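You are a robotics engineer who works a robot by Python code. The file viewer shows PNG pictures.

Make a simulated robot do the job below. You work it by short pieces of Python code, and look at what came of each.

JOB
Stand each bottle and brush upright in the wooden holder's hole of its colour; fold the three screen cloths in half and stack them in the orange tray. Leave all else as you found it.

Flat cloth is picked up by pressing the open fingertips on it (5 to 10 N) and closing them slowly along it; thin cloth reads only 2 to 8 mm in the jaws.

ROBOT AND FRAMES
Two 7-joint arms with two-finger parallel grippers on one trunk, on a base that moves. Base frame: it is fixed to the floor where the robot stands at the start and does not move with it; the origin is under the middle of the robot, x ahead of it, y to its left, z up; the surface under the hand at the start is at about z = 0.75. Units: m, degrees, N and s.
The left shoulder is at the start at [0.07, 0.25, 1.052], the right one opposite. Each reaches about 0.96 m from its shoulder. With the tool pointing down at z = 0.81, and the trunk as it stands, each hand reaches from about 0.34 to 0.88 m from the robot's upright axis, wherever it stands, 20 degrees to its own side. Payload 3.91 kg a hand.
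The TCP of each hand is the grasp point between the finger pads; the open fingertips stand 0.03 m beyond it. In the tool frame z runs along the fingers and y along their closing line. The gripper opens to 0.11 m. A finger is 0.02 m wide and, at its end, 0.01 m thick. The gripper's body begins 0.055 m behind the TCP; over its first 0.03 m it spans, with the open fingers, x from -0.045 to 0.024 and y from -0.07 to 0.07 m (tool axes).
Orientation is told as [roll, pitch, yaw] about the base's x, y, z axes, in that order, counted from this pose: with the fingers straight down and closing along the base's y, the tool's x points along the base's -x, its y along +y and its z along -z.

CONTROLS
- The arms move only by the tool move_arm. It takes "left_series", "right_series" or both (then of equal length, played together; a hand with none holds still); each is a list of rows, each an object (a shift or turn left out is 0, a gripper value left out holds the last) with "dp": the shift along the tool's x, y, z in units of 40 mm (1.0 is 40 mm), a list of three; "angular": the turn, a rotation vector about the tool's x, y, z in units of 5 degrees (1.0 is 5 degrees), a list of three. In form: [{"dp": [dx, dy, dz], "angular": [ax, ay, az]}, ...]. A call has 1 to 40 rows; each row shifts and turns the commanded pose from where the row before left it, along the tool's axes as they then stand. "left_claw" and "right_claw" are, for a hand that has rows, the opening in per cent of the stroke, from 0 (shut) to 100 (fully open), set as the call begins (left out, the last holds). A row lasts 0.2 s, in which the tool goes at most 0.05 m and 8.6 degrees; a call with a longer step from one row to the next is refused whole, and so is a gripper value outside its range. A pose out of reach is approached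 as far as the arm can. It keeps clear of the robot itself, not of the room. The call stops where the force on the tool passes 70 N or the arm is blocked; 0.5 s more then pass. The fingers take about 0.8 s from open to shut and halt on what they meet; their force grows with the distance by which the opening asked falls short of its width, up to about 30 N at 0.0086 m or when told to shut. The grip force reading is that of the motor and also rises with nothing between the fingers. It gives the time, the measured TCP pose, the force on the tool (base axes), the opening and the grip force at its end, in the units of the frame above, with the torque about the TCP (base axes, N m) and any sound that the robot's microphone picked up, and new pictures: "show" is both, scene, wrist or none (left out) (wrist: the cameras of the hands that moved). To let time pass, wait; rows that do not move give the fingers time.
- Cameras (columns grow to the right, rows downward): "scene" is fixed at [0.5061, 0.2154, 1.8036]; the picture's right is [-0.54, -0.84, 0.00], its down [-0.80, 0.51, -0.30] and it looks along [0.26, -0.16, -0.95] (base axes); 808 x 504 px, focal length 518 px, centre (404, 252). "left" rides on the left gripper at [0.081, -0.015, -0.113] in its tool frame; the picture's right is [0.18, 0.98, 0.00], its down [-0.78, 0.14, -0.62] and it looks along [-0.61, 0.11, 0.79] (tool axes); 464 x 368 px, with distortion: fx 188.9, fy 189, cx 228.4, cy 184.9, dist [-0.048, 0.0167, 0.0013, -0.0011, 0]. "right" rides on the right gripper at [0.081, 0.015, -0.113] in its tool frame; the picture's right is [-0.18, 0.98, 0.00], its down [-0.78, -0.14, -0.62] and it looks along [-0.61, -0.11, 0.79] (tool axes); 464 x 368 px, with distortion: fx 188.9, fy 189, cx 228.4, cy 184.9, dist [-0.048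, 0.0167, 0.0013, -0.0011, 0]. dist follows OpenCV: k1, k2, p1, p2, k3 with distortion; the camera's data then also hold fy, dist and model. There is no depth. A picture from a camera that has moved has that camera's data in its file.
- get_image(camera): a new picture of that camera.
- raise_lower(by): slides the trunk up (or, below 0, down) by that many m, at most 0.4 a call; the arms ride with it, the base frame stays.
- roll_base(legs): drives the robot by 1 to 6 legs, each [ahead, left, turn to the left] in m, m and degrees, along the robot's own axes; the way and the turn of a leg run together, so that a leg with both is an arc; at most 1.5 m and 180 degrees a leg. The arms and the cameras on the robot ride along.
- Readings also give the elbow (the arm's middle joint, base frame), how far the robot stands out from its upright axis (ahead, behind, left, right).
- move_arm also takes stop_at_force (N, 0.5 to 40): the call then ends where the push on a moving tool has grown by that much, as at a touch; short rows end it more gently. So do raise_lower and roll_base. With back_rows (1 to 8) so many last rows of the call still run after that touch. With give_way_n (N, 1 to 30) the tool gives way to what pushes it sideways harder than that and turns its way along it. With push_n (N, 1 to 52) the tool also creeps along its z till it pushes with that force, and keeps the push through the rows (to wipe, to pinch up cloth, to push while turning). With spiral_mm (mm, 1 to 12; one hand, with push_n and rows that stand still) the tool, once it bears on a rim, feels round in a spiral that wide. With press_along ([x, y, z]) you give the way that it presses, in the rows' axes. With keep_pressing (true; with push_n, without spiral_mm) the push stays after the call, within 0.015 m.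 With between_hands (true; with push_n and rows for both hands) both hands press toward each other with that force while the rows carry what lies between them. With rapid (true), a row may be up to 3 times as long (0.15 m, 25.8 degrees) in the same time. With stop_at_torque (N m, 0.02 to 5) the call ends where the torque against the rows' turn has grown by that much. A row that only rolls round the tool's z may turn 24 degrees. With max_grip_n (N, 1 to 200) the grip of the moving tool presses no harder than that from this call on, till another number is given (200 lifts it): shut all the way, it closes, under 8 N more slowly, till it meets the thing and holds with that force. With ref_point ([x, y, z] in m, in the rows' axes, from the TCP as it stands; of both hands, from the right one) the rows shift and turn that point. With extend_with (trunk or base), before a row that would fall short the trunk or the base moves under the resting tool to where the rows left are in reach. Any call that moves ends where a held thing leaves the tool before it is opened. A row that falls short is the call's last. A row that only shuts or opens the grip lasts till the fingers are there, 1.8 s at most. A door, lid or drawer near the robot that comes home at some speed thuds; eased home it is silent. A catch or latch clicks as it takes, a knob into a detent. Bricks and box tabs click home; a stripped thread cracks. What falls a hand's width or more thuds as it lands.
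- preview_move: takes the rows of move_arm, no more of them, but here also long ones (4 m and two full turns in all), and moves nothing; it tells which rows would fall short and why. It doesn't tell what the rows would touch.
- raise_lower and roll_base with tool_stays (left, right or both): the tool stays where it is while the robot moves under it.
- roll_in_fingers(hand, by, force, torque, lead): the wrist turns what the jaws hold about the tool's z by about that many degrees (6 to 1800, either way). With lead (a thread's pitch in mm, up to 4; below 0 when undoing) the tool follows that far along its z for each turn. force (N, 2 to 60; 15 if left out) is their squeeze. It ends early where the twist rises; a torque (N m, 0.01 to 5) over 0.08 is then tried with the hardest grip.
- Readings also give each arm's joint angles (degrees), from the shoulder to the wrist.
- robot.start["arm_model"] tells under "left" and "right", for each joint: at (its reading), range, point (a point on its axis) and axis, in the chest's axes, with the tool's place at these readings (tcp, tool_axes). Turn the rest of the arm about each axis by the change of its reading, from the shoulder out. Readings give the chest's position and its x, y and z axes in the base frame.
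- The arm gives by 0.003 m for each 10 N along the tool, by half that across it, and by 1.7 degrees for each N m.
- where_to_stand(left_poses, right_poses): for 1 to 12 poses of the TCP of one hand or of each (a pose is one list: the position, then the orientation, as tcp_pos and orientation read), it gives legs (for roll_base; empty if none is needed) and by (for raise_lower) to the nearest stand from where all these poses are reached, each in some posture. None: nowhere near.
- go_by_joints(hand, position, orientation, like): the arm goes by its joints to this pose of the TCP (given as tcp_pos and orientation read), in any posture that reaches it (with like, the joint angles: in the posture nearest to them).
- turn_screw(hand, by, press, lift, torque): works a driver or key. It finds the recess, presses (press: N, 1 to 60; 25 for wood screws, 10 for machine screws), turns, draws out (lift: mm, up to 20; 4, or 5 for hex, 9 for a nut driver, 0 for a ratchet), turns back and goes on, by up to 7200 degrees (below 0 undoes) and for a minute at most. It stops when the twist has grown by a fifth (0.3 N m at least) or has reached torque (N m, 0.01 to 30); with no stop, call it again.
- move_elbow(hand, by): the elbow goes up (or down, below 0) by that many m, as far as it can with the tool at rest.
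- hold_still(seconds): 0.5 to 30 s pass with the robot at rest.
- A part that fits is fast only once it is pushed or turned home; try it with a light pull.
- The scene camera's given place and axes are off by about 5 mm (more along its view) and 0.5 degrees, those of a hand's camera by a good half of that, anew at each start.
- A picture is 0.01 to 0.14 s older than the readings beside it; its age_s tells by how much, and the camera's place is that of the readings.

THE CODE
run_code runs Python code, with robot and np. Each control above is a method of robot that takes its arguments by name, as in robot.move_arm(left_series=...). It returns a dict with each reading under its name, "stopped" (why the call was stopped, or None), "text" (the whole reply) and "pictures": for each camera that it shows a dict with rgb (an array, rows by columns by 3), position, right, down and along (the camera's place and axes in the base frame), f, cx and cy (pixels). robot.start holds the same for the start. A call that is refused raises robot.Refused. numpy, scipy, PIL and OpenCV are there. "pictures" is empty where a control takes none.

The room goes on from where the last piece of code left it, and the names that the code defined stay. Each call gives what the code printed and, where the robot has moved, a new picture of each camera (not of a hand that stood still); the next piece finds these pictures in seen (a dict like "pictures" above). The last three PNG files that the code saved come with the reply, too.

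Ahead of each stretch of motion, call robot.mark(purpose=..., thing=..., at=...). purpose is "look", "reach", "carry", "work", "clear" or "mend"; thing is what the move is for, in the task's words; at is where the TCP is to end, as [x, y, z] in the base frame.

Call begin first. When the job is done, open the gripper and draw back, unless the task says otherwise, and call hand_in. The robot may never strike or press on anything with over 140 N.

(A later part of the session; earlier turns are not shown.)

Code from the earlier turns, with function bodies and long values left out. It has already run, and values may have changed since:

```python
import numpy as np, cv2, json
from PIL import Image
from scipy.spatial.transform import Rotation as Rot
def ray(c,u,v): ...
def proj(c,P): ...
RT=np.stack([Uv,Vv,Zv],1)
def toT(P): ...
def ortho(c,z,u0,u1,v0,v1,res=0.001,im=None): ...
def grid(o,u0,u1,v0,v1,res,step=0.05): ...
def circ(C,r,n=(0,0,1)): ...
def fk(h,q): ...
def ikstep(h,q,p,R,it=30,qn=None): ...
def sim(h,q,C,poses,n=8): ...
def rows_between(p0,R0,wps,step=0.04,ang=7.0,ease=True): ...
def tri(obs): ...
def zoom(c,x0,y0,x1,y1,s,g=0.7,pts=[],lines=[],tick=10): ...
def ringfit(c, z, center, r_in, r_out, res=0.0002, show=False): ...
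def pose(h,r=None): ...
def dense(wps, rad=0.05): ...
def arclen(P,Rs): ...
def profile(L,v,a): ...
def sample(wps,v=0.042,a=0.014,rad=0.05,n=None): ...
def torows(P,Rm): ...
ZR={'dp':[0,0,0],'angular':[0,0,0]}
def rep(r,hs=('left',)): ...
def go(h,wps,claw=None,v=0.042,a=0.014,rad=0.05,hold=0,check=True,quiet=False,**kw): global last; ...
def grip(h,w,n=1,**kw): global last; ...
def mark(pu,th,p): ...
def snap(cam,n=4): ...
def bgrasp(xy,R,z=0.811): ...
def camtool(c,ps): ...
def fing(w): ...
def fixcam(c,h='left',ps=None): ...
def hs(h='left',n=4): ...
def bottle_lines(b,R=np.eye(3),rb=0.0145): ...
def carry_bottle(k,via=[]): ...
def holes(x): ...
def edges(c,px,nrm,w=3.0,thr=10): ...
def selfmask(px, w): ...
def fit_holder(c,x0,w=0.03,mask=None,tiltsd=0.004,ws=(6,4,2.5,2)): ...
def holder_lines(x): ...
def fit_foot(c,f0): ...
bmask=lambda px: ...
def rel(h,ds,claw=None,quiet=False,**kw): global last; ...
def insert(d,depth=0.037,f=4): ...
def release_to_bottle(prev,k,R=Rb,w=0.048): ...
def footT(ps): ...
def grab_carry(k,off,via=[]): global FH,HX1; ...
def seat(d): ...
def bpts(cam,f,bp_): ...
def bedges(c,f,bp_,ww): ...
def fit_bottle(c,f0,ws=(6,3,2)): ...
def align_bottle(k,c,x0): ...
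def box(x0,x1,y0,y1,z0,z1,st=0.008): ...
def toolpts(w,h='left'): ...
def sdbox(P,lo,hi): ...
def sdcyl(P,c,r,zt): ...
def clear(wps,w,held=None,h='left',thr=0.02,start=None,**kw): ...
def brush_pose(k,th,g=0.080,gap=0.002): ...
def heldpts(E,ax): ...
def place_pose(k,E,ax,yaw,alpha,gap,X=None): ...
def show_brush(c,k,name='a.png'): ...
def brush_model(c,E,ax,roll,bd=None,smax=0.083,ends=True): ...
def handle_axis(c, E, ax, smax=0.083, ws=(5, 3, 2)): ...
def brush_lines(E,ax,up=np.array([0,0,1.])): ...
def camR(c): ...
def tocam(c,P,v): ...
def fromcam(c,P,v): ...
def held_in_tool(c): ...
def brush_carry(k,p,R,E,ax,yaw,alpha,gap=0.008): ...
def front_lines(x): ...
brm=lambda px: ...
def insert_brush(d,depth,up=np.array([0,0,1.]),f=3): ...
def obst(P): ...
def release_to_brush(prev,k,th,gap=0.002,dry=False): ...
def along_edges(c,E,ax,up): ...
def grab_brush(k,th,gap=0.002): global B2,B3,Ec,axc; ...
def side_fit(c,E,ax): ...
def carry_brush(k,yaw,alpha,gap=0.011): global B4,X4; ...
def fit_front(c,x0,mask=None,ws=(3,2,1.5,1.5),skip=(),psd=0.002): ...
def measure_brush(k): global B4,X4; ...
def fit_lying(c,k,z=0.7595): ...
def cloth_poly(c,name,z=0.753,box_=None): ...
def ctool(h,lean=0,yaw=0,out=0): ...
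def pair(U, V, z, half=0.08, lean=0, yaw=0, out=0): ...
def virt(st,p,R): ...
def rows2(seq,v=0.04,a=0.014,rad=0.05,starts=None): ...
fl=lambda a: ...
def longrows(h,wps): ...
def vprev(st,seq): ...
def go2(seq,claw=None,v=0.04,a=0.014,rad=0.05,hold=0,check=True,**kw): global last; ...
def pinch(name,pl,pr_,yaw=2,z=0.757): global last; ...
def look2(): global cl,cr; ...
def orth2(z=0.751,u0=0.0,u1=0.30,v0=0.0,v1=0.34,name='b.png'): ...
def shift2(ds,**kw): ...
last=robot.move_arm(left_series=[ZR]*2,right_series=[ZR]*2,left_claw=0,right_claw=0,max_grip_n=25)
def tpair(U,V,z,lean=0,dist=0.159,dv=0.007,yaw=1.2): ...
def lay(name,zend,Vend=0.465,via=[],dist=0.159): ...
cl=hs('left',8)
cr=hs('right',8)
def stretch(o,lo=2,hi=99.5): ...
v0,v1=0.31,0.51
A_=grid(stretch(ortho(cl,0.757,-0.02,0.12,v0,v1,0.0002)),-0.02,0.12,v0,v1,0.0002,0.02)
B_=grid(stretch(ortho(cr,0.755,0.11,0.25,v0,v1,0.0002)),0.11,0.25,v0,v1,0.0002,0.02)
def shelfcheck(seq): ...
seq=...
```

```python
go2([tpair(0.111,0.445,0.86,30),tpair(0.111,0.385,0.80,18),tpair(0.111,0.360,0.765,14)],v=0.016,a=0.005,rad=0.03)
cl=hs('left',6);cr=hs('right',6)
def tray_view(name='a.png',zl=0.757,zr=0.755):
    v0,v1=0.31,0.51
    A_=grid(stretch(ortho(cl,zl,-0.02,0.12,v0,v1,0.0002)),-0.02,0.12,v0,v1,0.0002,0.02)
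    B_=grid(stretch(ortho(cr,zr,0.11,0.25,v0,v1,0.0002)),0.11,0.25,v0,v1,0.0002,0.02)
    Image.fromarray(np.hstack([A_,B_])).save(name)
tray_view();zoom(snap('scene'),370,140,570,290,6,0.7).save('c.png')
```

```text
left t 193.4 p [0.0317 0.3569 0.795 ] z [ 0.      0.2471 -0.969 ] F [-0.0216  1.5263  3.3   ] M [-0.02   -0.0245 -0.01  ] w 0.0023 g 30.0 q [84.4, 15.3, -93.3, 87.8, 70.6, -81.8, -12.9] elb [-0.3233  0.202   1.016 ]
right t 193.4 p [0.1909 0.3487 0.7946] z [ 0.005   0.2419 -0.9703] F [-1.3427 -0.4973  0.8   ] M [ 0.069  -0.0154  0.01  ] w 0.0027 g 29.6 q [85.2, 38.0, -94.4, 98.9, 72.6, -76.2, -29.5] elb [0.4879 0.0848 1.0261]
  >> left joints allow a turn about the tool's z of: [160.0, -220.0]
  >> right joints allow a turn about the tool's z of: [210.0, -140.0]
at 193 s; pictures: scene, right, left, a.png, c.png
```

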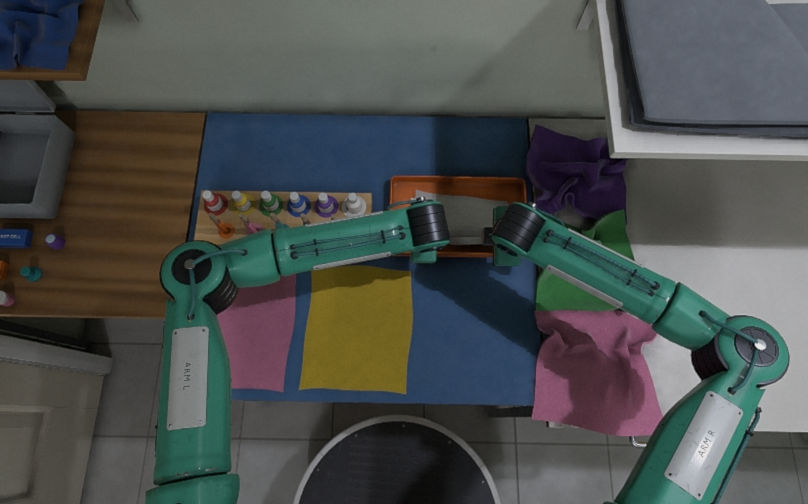

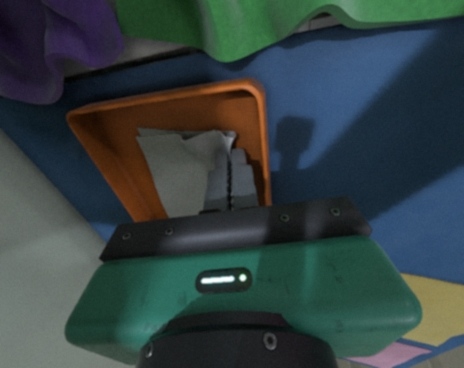

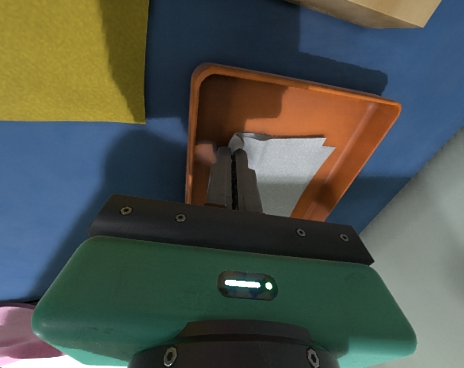

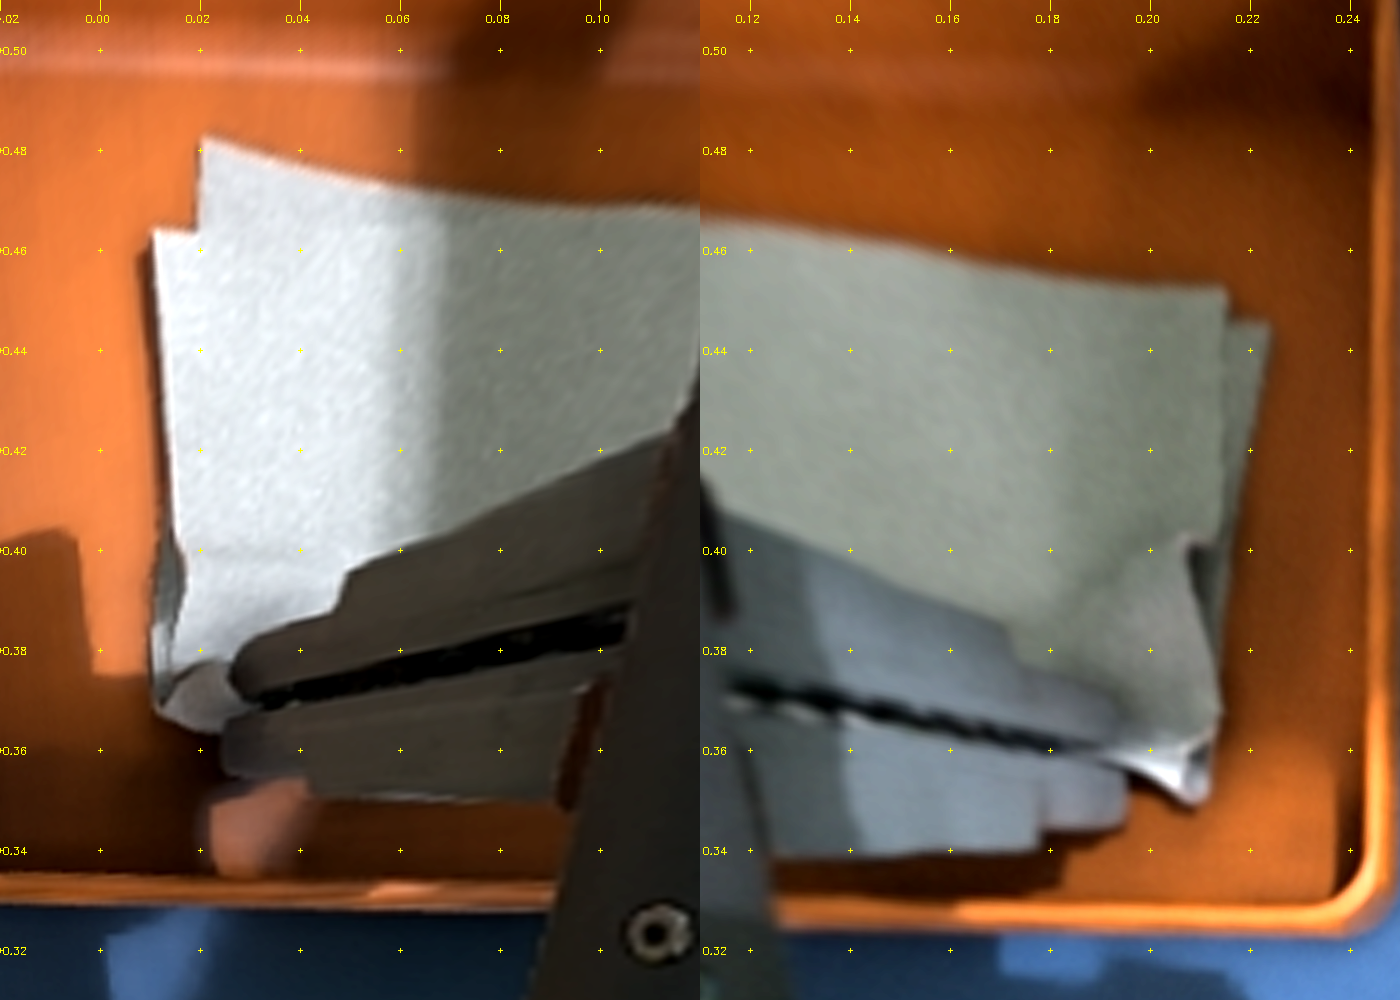

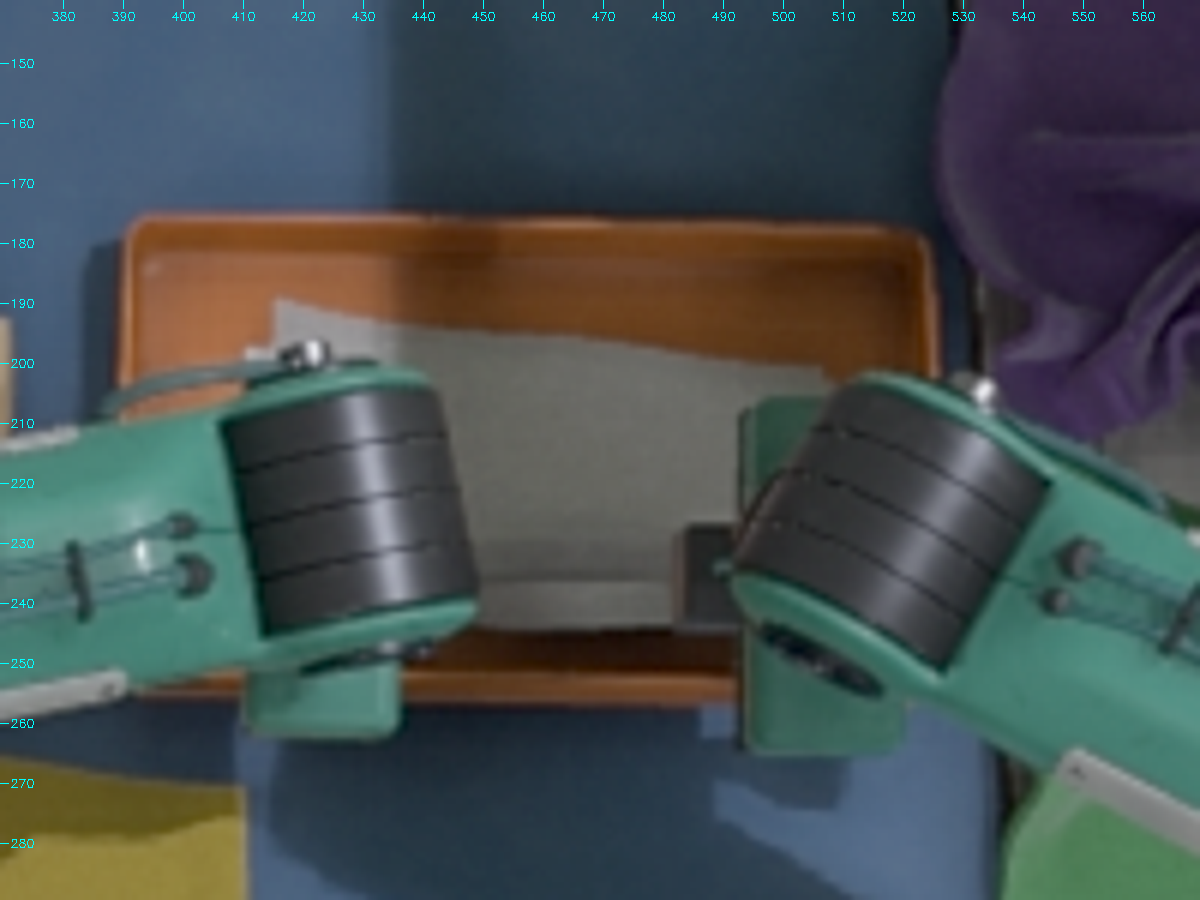

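```python
mark('clear','white screen cloth',pose('left')[0]+[0,-0.02,0.06])
def rel2(ds,claw=None,**kw):
    global last
    rw={h+'_series':[{'dp':fl(pose(h)[1].T@np.array(d,float)/0.04),'angular':[0,0,0]} for d in ds] for h in('left','right')}
    if claw is not None: kw['left_claw']=kw['right_claw']=float(claw/0.11*100)
    last=robot.move_arm(**rw,**kw);rep(last,('left','right'));return last
rel2([[0,0.001,0.003],[0,0,0.001],[0,0,0],[0,0,0.003],[0,-0.003,0.006],[0,-0.004,0.009],[0,-0.008,0.014],[0,-0.01,0.014]],claw=0.02)
cl=hs('left',6);cr=hs('right',6);tray_view('b.png');look2()
```

```text
left t 195.6 p [0.0313 0.3333 0.8438] z [-0.      0.2454 -0.9694] F [-0.3444  0.7289 -0.4   ] M [-0.1067 -0.0559 -0.02  ] w 0.0201 g 0.0 q [87.6, 16.6, -90.5, 93.4, 73.4, -86.6, -10.0] elb [-0.3314  0.2017  1.039 ]
right t 195.6 p [0.191  0.3251 0.844 ] z [ 0.0071  0.2418 -0.9703] F [-0.1688 -0.1072  0.2   ] M [ 0.0023 -0.0222  0.01  ] w 0.0198 g 0.0 q [88.7, 40.4, -91.8, 104.7, 75.7, -81.2, -27.0] elb [0.5013 0.0752 1.047 ]
  >> left joints allow a turn about the tool's z of: [160.0, -200.0]
  >> right joints allow a turn about the tool's z of: [200.0, -140.0]
at 196 s; pictures: scene, right, left, b.png, a.png
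```

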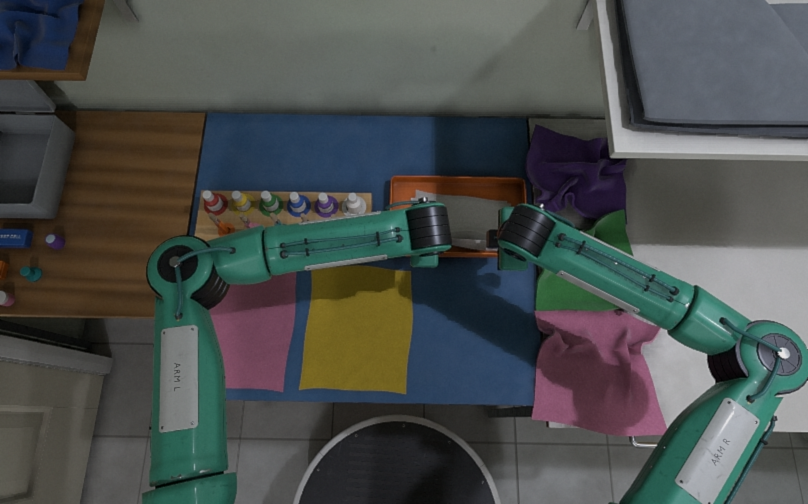

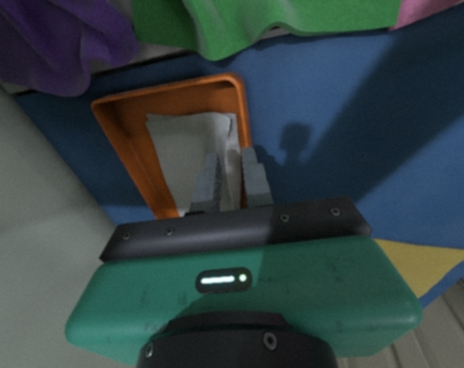

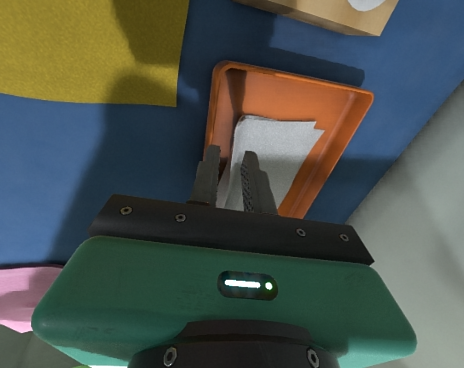

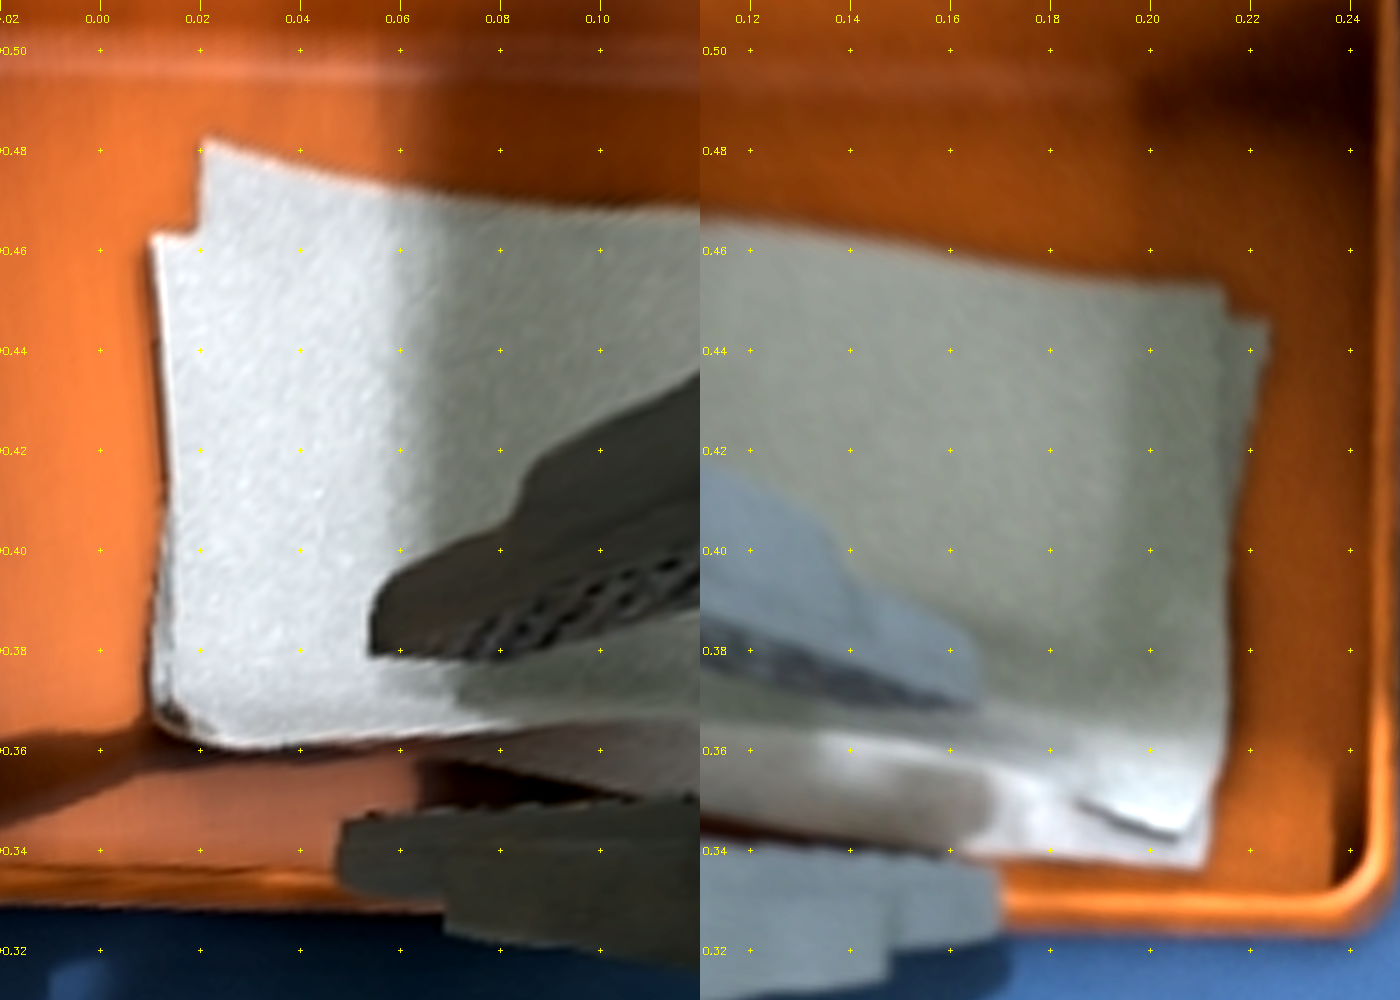

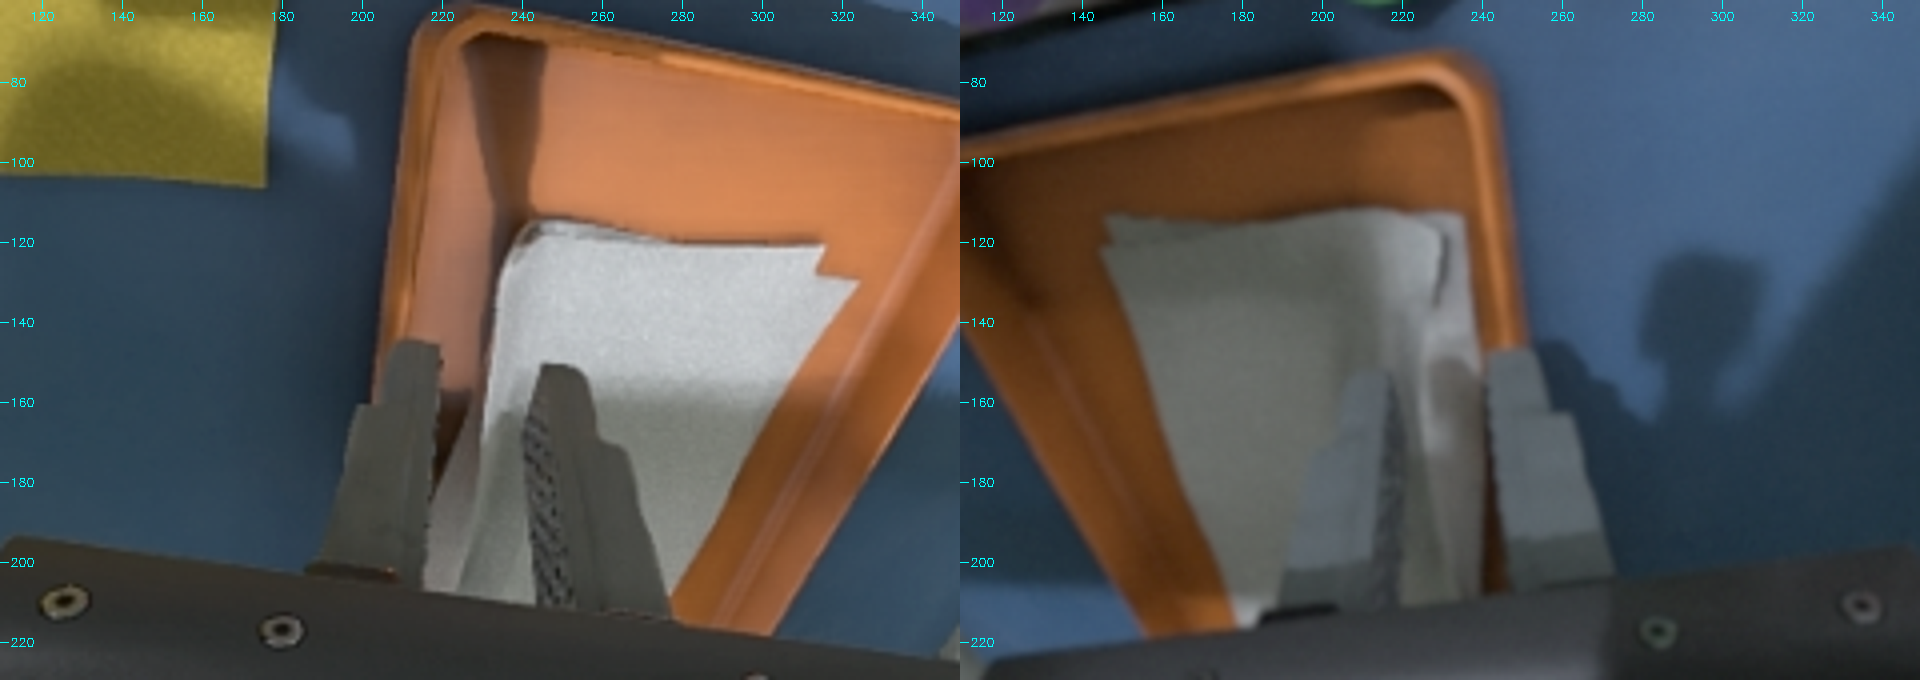

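```python
Wl,Wr=cl,cr
t=pair(-0.098,0.176,0.795,yaw=2.3)
mark('reach','yellow screen cloth',t['left'][0]-[0,0,0.04])
go2([pair(0.08,0.25,0.835,yaw=2,lean=6),pair(-0.07,0.185,0.83,yaw=2.3),t],claw=0.036)
cl=hs('left');cr=hs('right')
orth2(0.7505,-0.24,0.06,0.0,0.34,'a.png')
zoom(snap('scene',8),380,165,540,265,9,0.7).save('b.png')
```

```text
left t 198.8 p [-0.1767  0.1787  0.8244] z [ 0.0035 -0.0001 -1.    ] F [-0.0228  0.2224  0.    ] M [-0.0391 -0.013   0.    ] w 0.0361 g 0.1 q [83.1, 50.2, -88.8, 127.3, 83.7, -89.2, -11.2] elb [-0.5382  0.0964  1.0228]
right t 198.8 p [-0.0166  0.1716  0.825 ] z [ 0.0035  0.0016 -1.    ] F [-0.008  -0.3605  0.4   ] M [ 0.0468 -0.0177  0.01  ] w 0.0357 g 0.0 q [86.8, 16.1, -92.7, 111.2, 85.6, -88.0, 3.4] elb [0.3535 0.1569 1.0329]
  >> left joints allow a turn about the tool's z of: [160.0, -180.0]
  >> right joints allow a turn about the tool's z of: [170.0, -170.0]
at 199 s; pictures: scene, right, left, a.png, b.png
```

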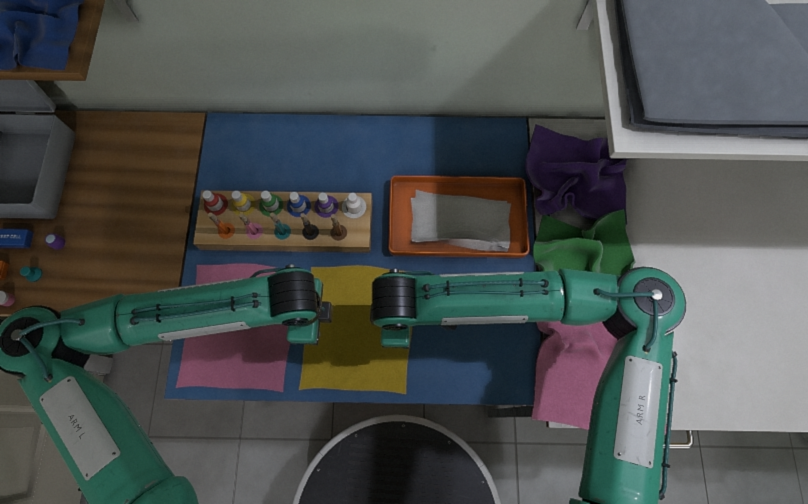

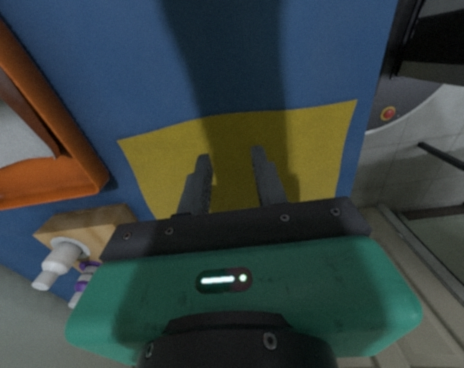

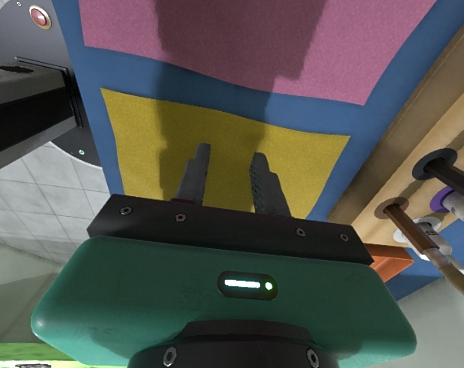

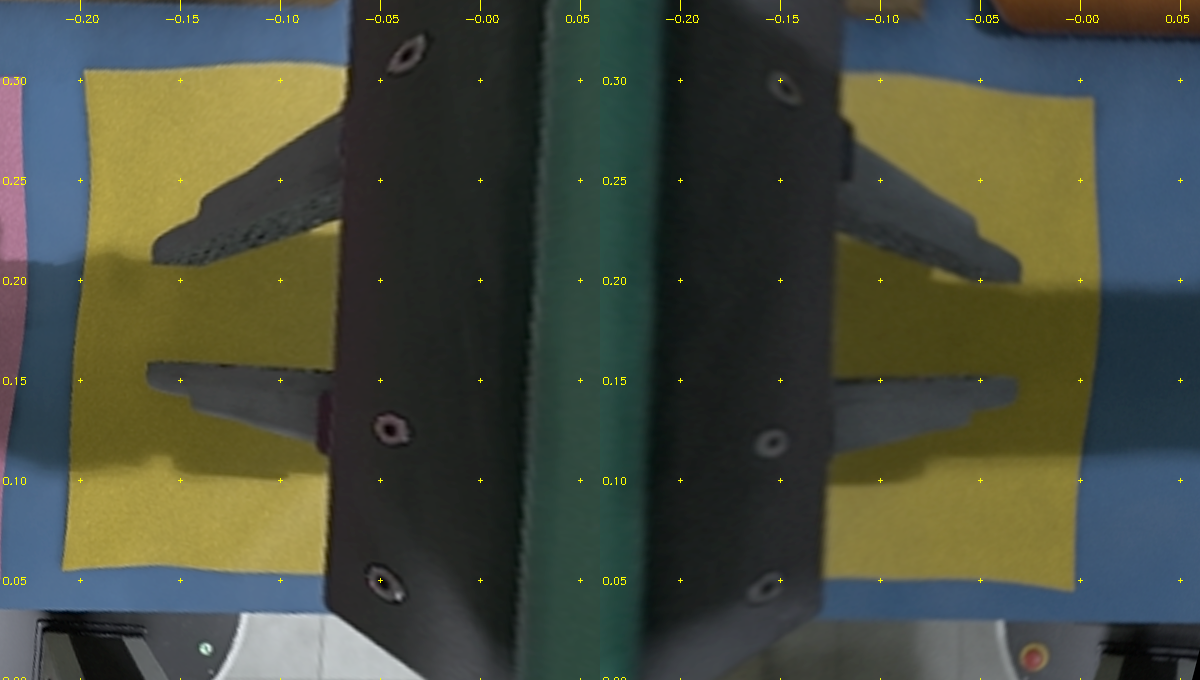

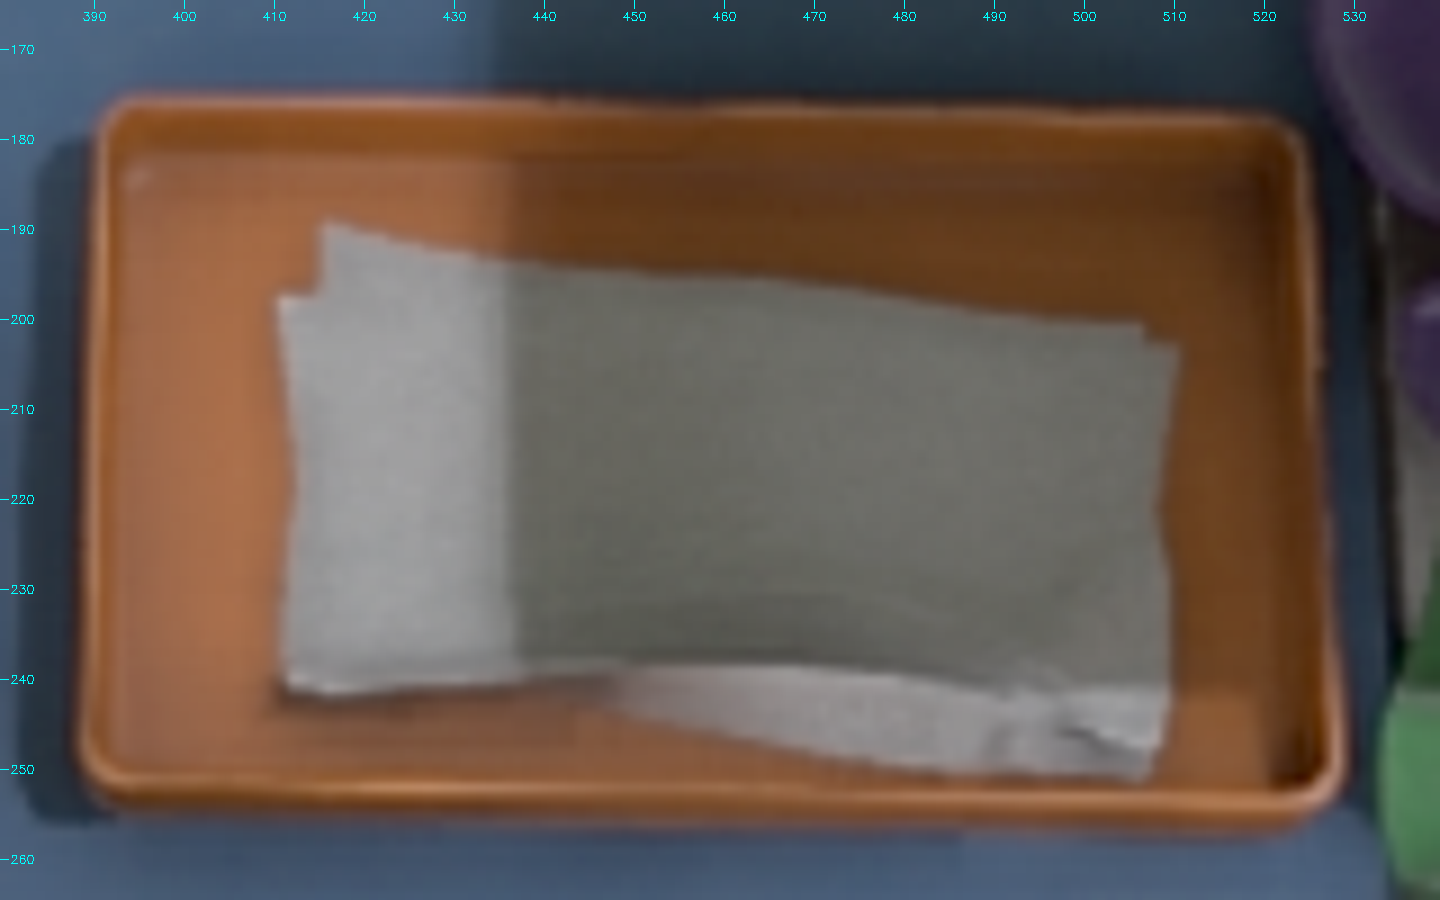

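```python
zoom(cr,0,40,130,220,6,0.6).save('a.png')
sc=snap('scene',8)
Image.fromarray(np.hstack([zoom(Wl,205,105,295,215,9,0.9),zoom(Wr,175,100,265,210,9,0.6)])).save('b.png')
for uv in[(465,238.5),(480,239.5),(450,238.3)]:
    o,d=ray(sc,*uv);print(uv,[ (z,np.round(proj(cr,o+d*(z-o[2])/d[2])[0],1)) for z in(0.76,0.77,0.78,0.79)])
```

```text
(465, 238.5) [(0.76, array([-109. ,  -11.3])), (0.77, array([-132. ,  -17.2])), (0.78, array([-160.4,  -24.9])), (0.79, array([-196.6,  -35. ]))]
(480, 239.5) [(0.76, array([-275.5, -159. ])), (0.77, array([-340.1, -192.1])), (0.78, array([-428.3, -237.5])), (0.79, array([-553.1, -301.6]))]
(450, 238.3) [(0.76, array([-36.5,  57.3])), (0.77, array([-48.1,  57.8])), (0.78, array([-61.6,  58.3])), (0.79, array([-77.4,  58.6]))]
at 199 s; pictures: a.png, b.png
```

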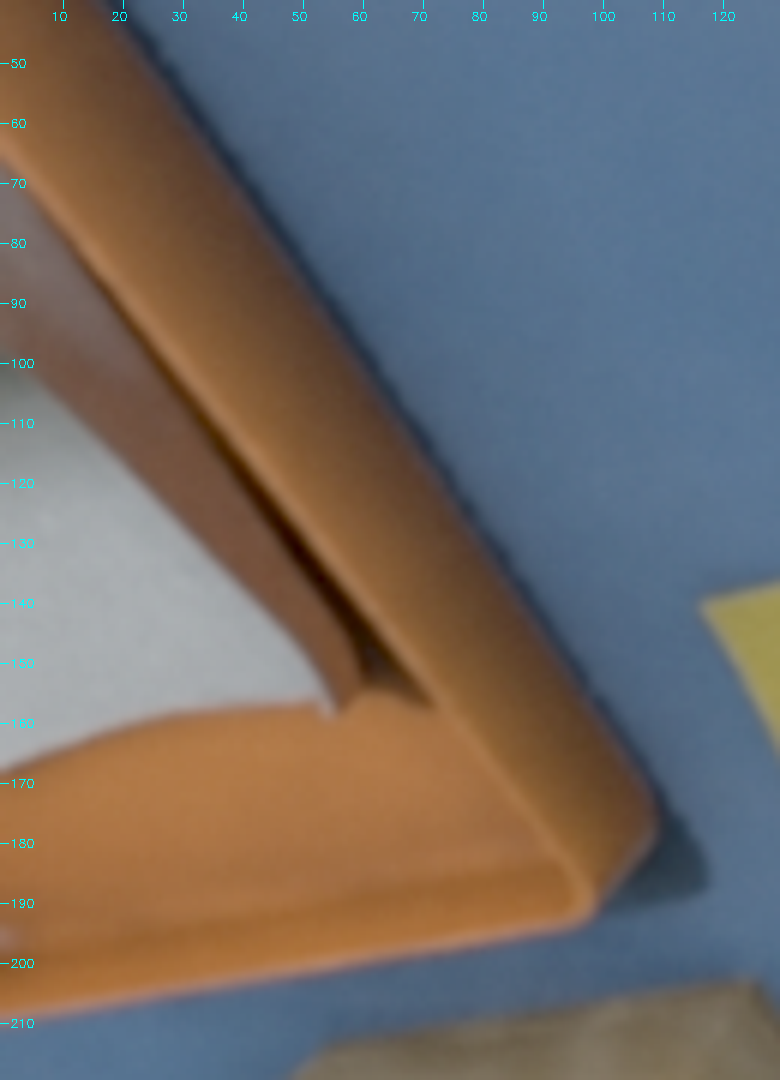

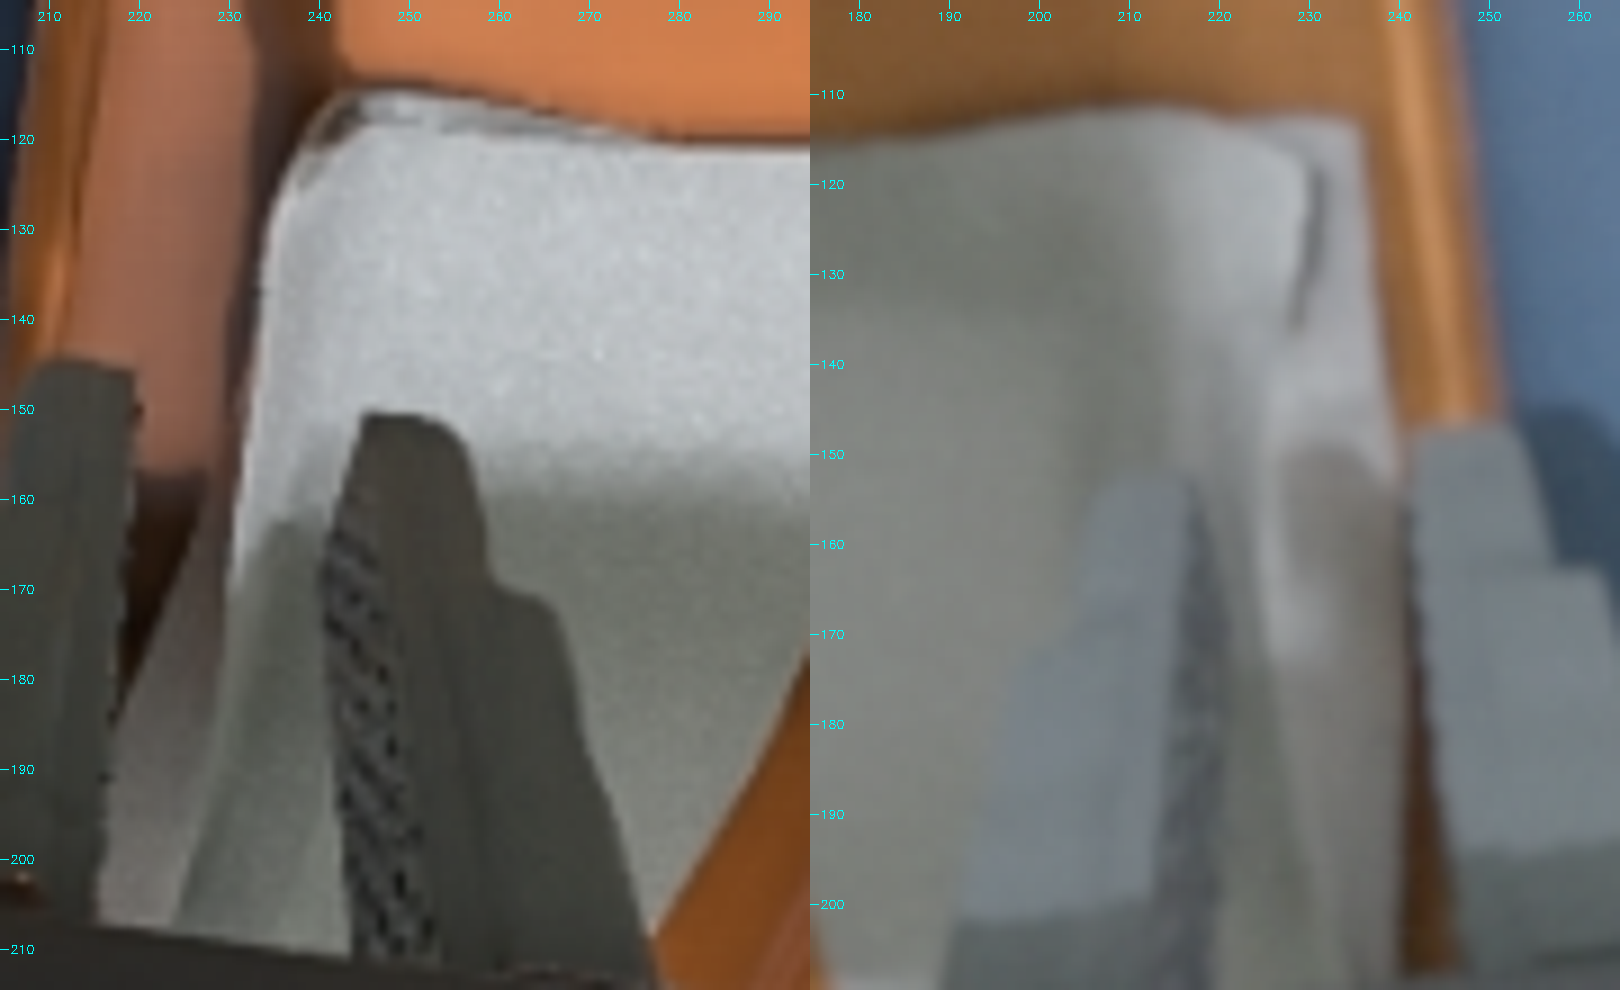

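```python
pinch('yellow',[-0.174,0.182],[-0.016,0.170],yaw=2.5,z=0.756)
orth2(0.7505,-0.24,0.06,0.0,0.34,'b.png')
```

```text
left t 200.1 p [-0.1741  0.1819  0.786 ] z [ 0.0035 -0.0002 -1.    ] F [-0.268   0.4221 -0.4   ] M [-0.0591 -0.0375  0.    ] w 0.0361 g 0.0 q [80.2, 49.4, -92.1, 125.6, 79.1, -85.9, -12.0] elb [-0.5347  0.0985  1.0081]
right t 200.1 p [-0.0161  0.1695  0.7843] z [-0.0035  0.0002 -1.    ] F [-0.1152 -0.1916  0.3   ] M [ 0.033  -0.0146  0.01  ] w 0.0357 g 0.0 q [83.4, 16.2, -95.3, 110.7, 81.2, -85.3, 3.8] elb [0.3543 0.1538 1.0079]
  >> left joints allow a turn about the tool's z of: [160.0, -190.0]
  >> right joints allow a turn about the tool's z of: [180.0, -170.0]
left t 201.3 p [-0.1738  0.1817  0.7838] z [ 0.0036  0.0033 -1.    ] F [0.867  0.3136 7.6   ] M [ 0.0261  0.0521 -0.01  ] w 0.0361 g 0.0 q [79.9, 49.4, -92.2, 125.5, 78.5, -85.6, -12.0] elb [-0.5342  0.0979  1.0061]
right t 201.3 p [-0.0158  0.1694  0.783 ] z [-0.0052  0.0002 -1.    ] F [-0.3605  0.008   7.3   ] M [-0.0445 -0.0046  0.    ] w 0.0357 g 0.0 q [83.2, 16.3, -95.4, 110.6, 81.1, -85.2, 3.6] elb [0.3542 0.1536 1.0069]
  >> left_mean force: [0.13, -0.81, 5.29]
  >> right_mean force: [-0.29, 0.19, 5.42]
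  >> left joints allow a turn about the tool's z of: [160.0, -190.0]
  >> right joints allow a turn about the tool's z of: [180.0, -170.0]
left t 208.5 p [-0.174   0.1824  0.7835] z [ 0.0017 -0.0001 -1.    ] F [-2.7001 -0.4116  9.5   ] M [-0.0306  0.1227  0.01  ] w 0.0 g 2.3 q [79.8, 49.3, -92.0, 125.3, 78.8, -85.8, -12.2] elb [-0.5343  0.0977  1.005 ]
right t 208.5 p [-0.016   0.1698  0.783 ] z [-0.0052  0.0002 -1.    ] F [-0.2988  0.2841  5.7   ] M [ 0.0468 -0.0177  0.01  ] w 0.0027 g 6.8 q [83.1, 16.3, -95.3, 110.5, 81.1, -85.3, 3.6] elb [0.3543 0.1537 1.0059]
  >> left_mean force: [0.56, -1.18, 6.65]
  >> right_mean force: [0.08, 0.94, 6.92]
  >> left joints allow a turn about the tool's z of: [160.0, -190.0]
  >> right joints allow a turn about the tool's z of: [180.0, -170.0]
at 209 s; pictures: scene, right, left, a.png, b.png
```

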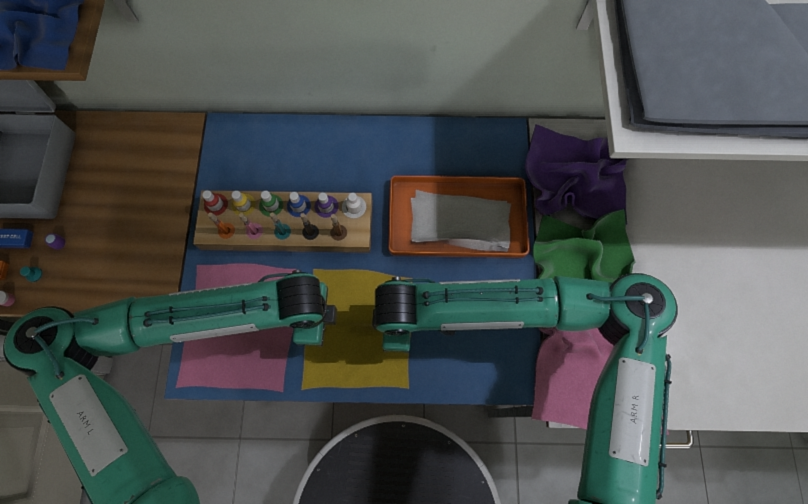

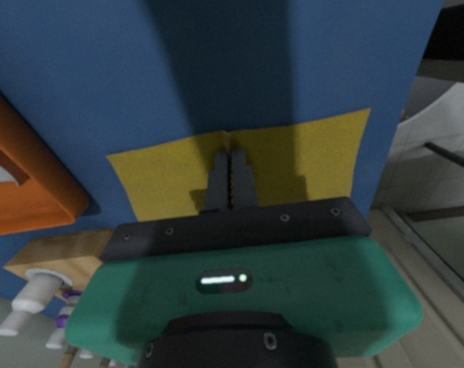

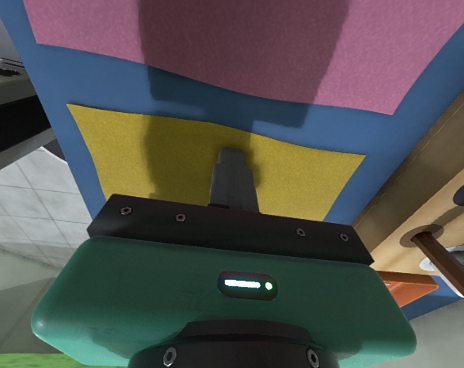

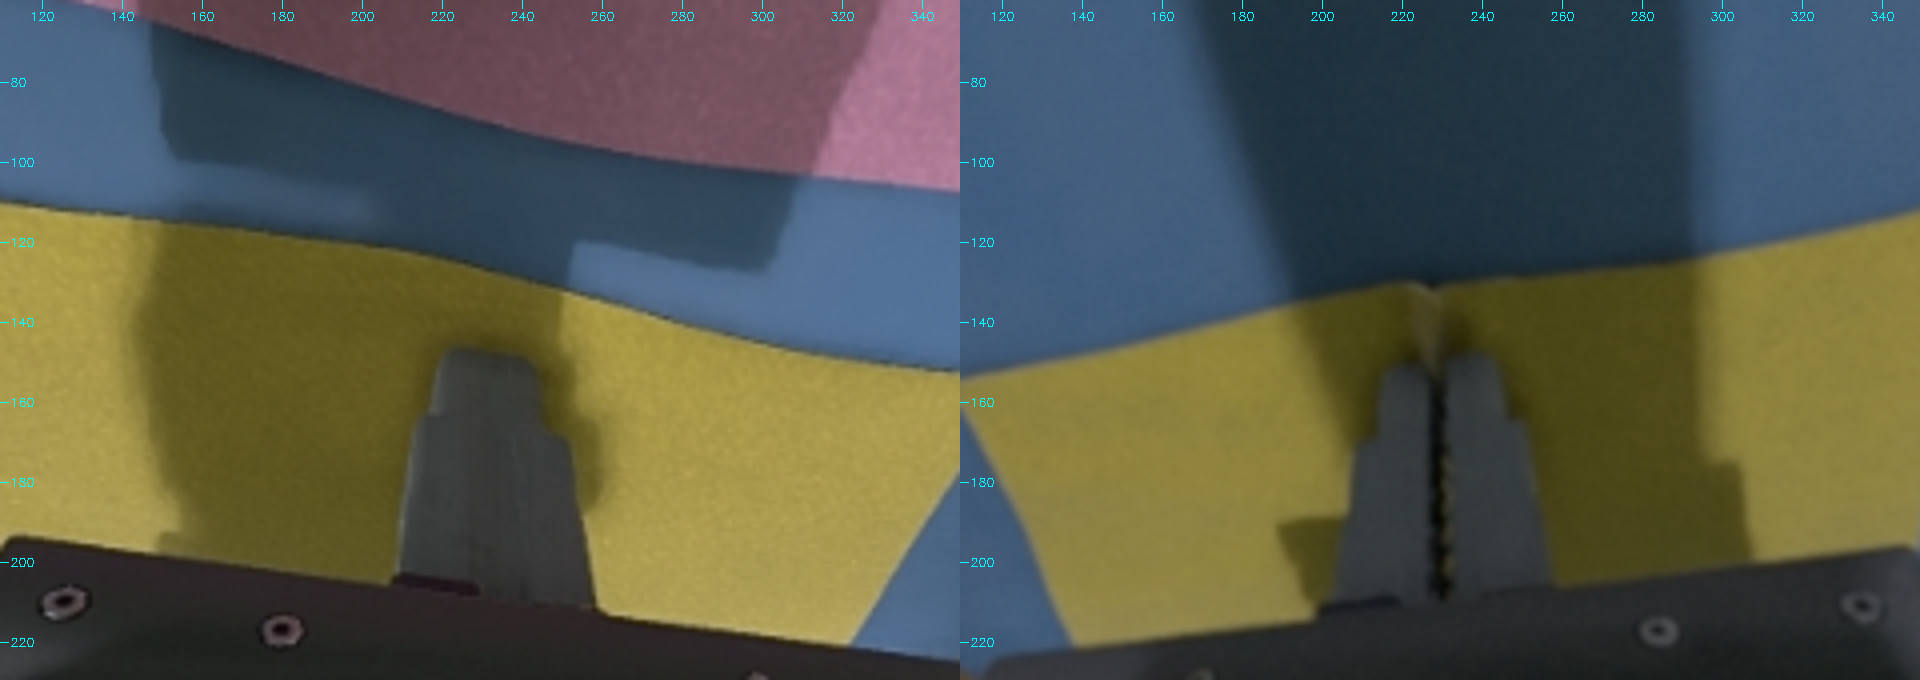

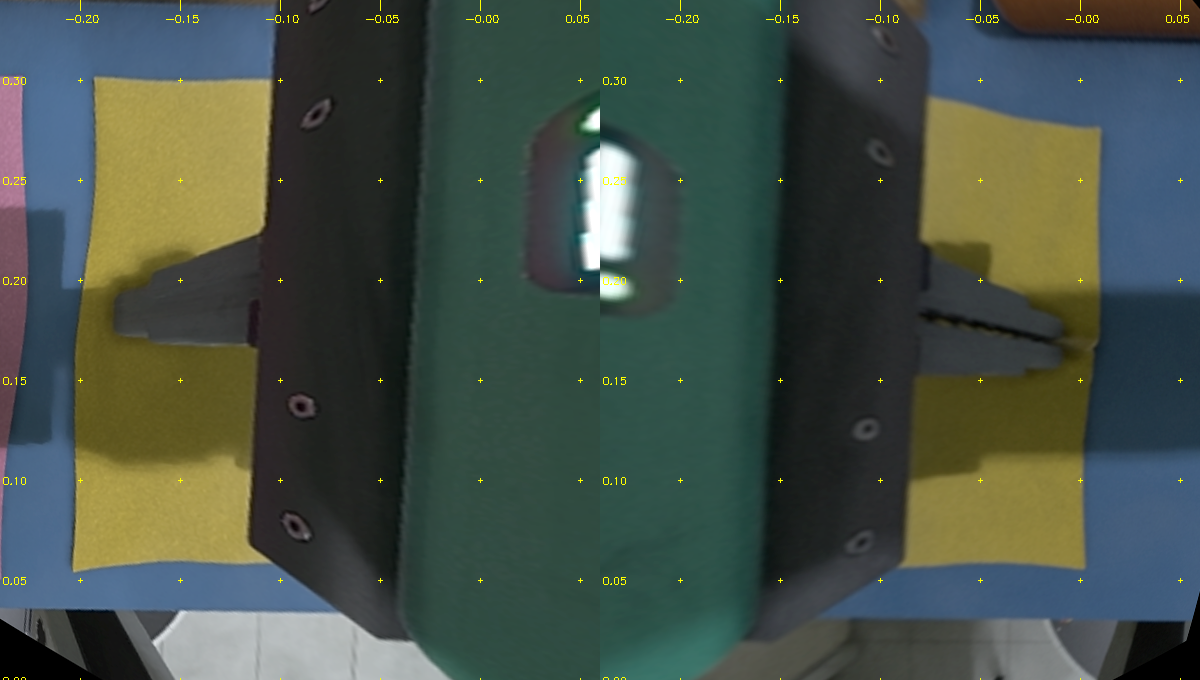

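```python
mark('mend','yellow screen cloth',[-0.174,0.1795,0.7835])
p,R=pose('left')
LT=Rot.from_rotvec(np.radians([0.4,0.6,0])).as_matrix()
Rn=LT@ctool('left',yaw=2.5)
go('left',[(np.array([-0.174,0.1795,0.790]),Rn)],v=0.01,quiet=True)
grip('left',0.05)
last=robot.move_arm(left_series=[ZR]*7,push_n=9);rep(last)
last=robot.move_arm(left_series=[ZR]*10,left_claw=0,push_n=9,max_grip_n=7.8);rep(last,('left','right'))
look2();orth2(0.7505,-0.24,0.06,0.0,0.34,'b.png')
```

```text
left t 210.1 p [-0.1748  0.1783  0.7869] z [-0.012   0.004  -0.9999] F [-0.276   0.0616  0.1   ] M [-0.0092 -0.0414  0.    ] w 0.0502 g 0.1 q [80.2, 49.2, -92.0, 126.2, 78.7, -86.8, -11.3] elb [-0.5339  0.0993  1.0069]
  >> left_mean force: [0.29, 0.21, -0.13]
  >> right_mean force: [-0.4, 0.74, 6.75]
  >> left joints allow a turn about the tool's z of: [160.0, -180.0]
left t 211.7 p [-0.1744  0.1788  0.7838] z [-0.0119  0.0075 -0.9999] F [-2.3624 -0.1972  9.9   ] M [-0.0299  0.0284  0.    ] w 0.0502 g 0.1 q [79.8, 49.0, -92.2, 126.0, 78.1, -86.6, -11.3] elb [-0.5332  0.0995  1.0051]
  >> left_mean force: [0.93, 1.5, 7.5]
  >> right_mean force: [-0.01, 0.4, 6.75]
  >> left joints allow a turn about the tool's z of: [160.0, -190.0]
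left t 217.9 p [-0.1745  0.1785  0.7838] z [-0.0084  0.0074 -0.9999] F [0.3913 0.13   9.2   ] M [-0.0507 -0.0322 -0.03  ] w 0.0027 g 9.4 q [79.5, 49.2, -91.9, 126.1, 78.0, -86.5, -11.2] elb [-0.5333  0.0983  1.004 ]
right t 217.9 p [-0.0159  0.1698  0.783 ] z [-0.0052  0.0002 -1.    ] F [-0.9206 -0.2292  6.7   ] M [ 0.0383 -0.023   0.02  ] w 0.0027 g 6.9 q [83.1, 16.3, -95.3, 110.5, 81.1, -85.3, 3.6] elb [0.3539 0.1538 1.0061]
  >> left_mean force: [-0.11, -0.25, 8.87]
  >> right_mean force: [0.26, 0.88, 6.59]
  >> left joints allow a turn about the tool's z of: [160.0, -190.0]
at 218 s; pictures: scene, a.png, b.png
```

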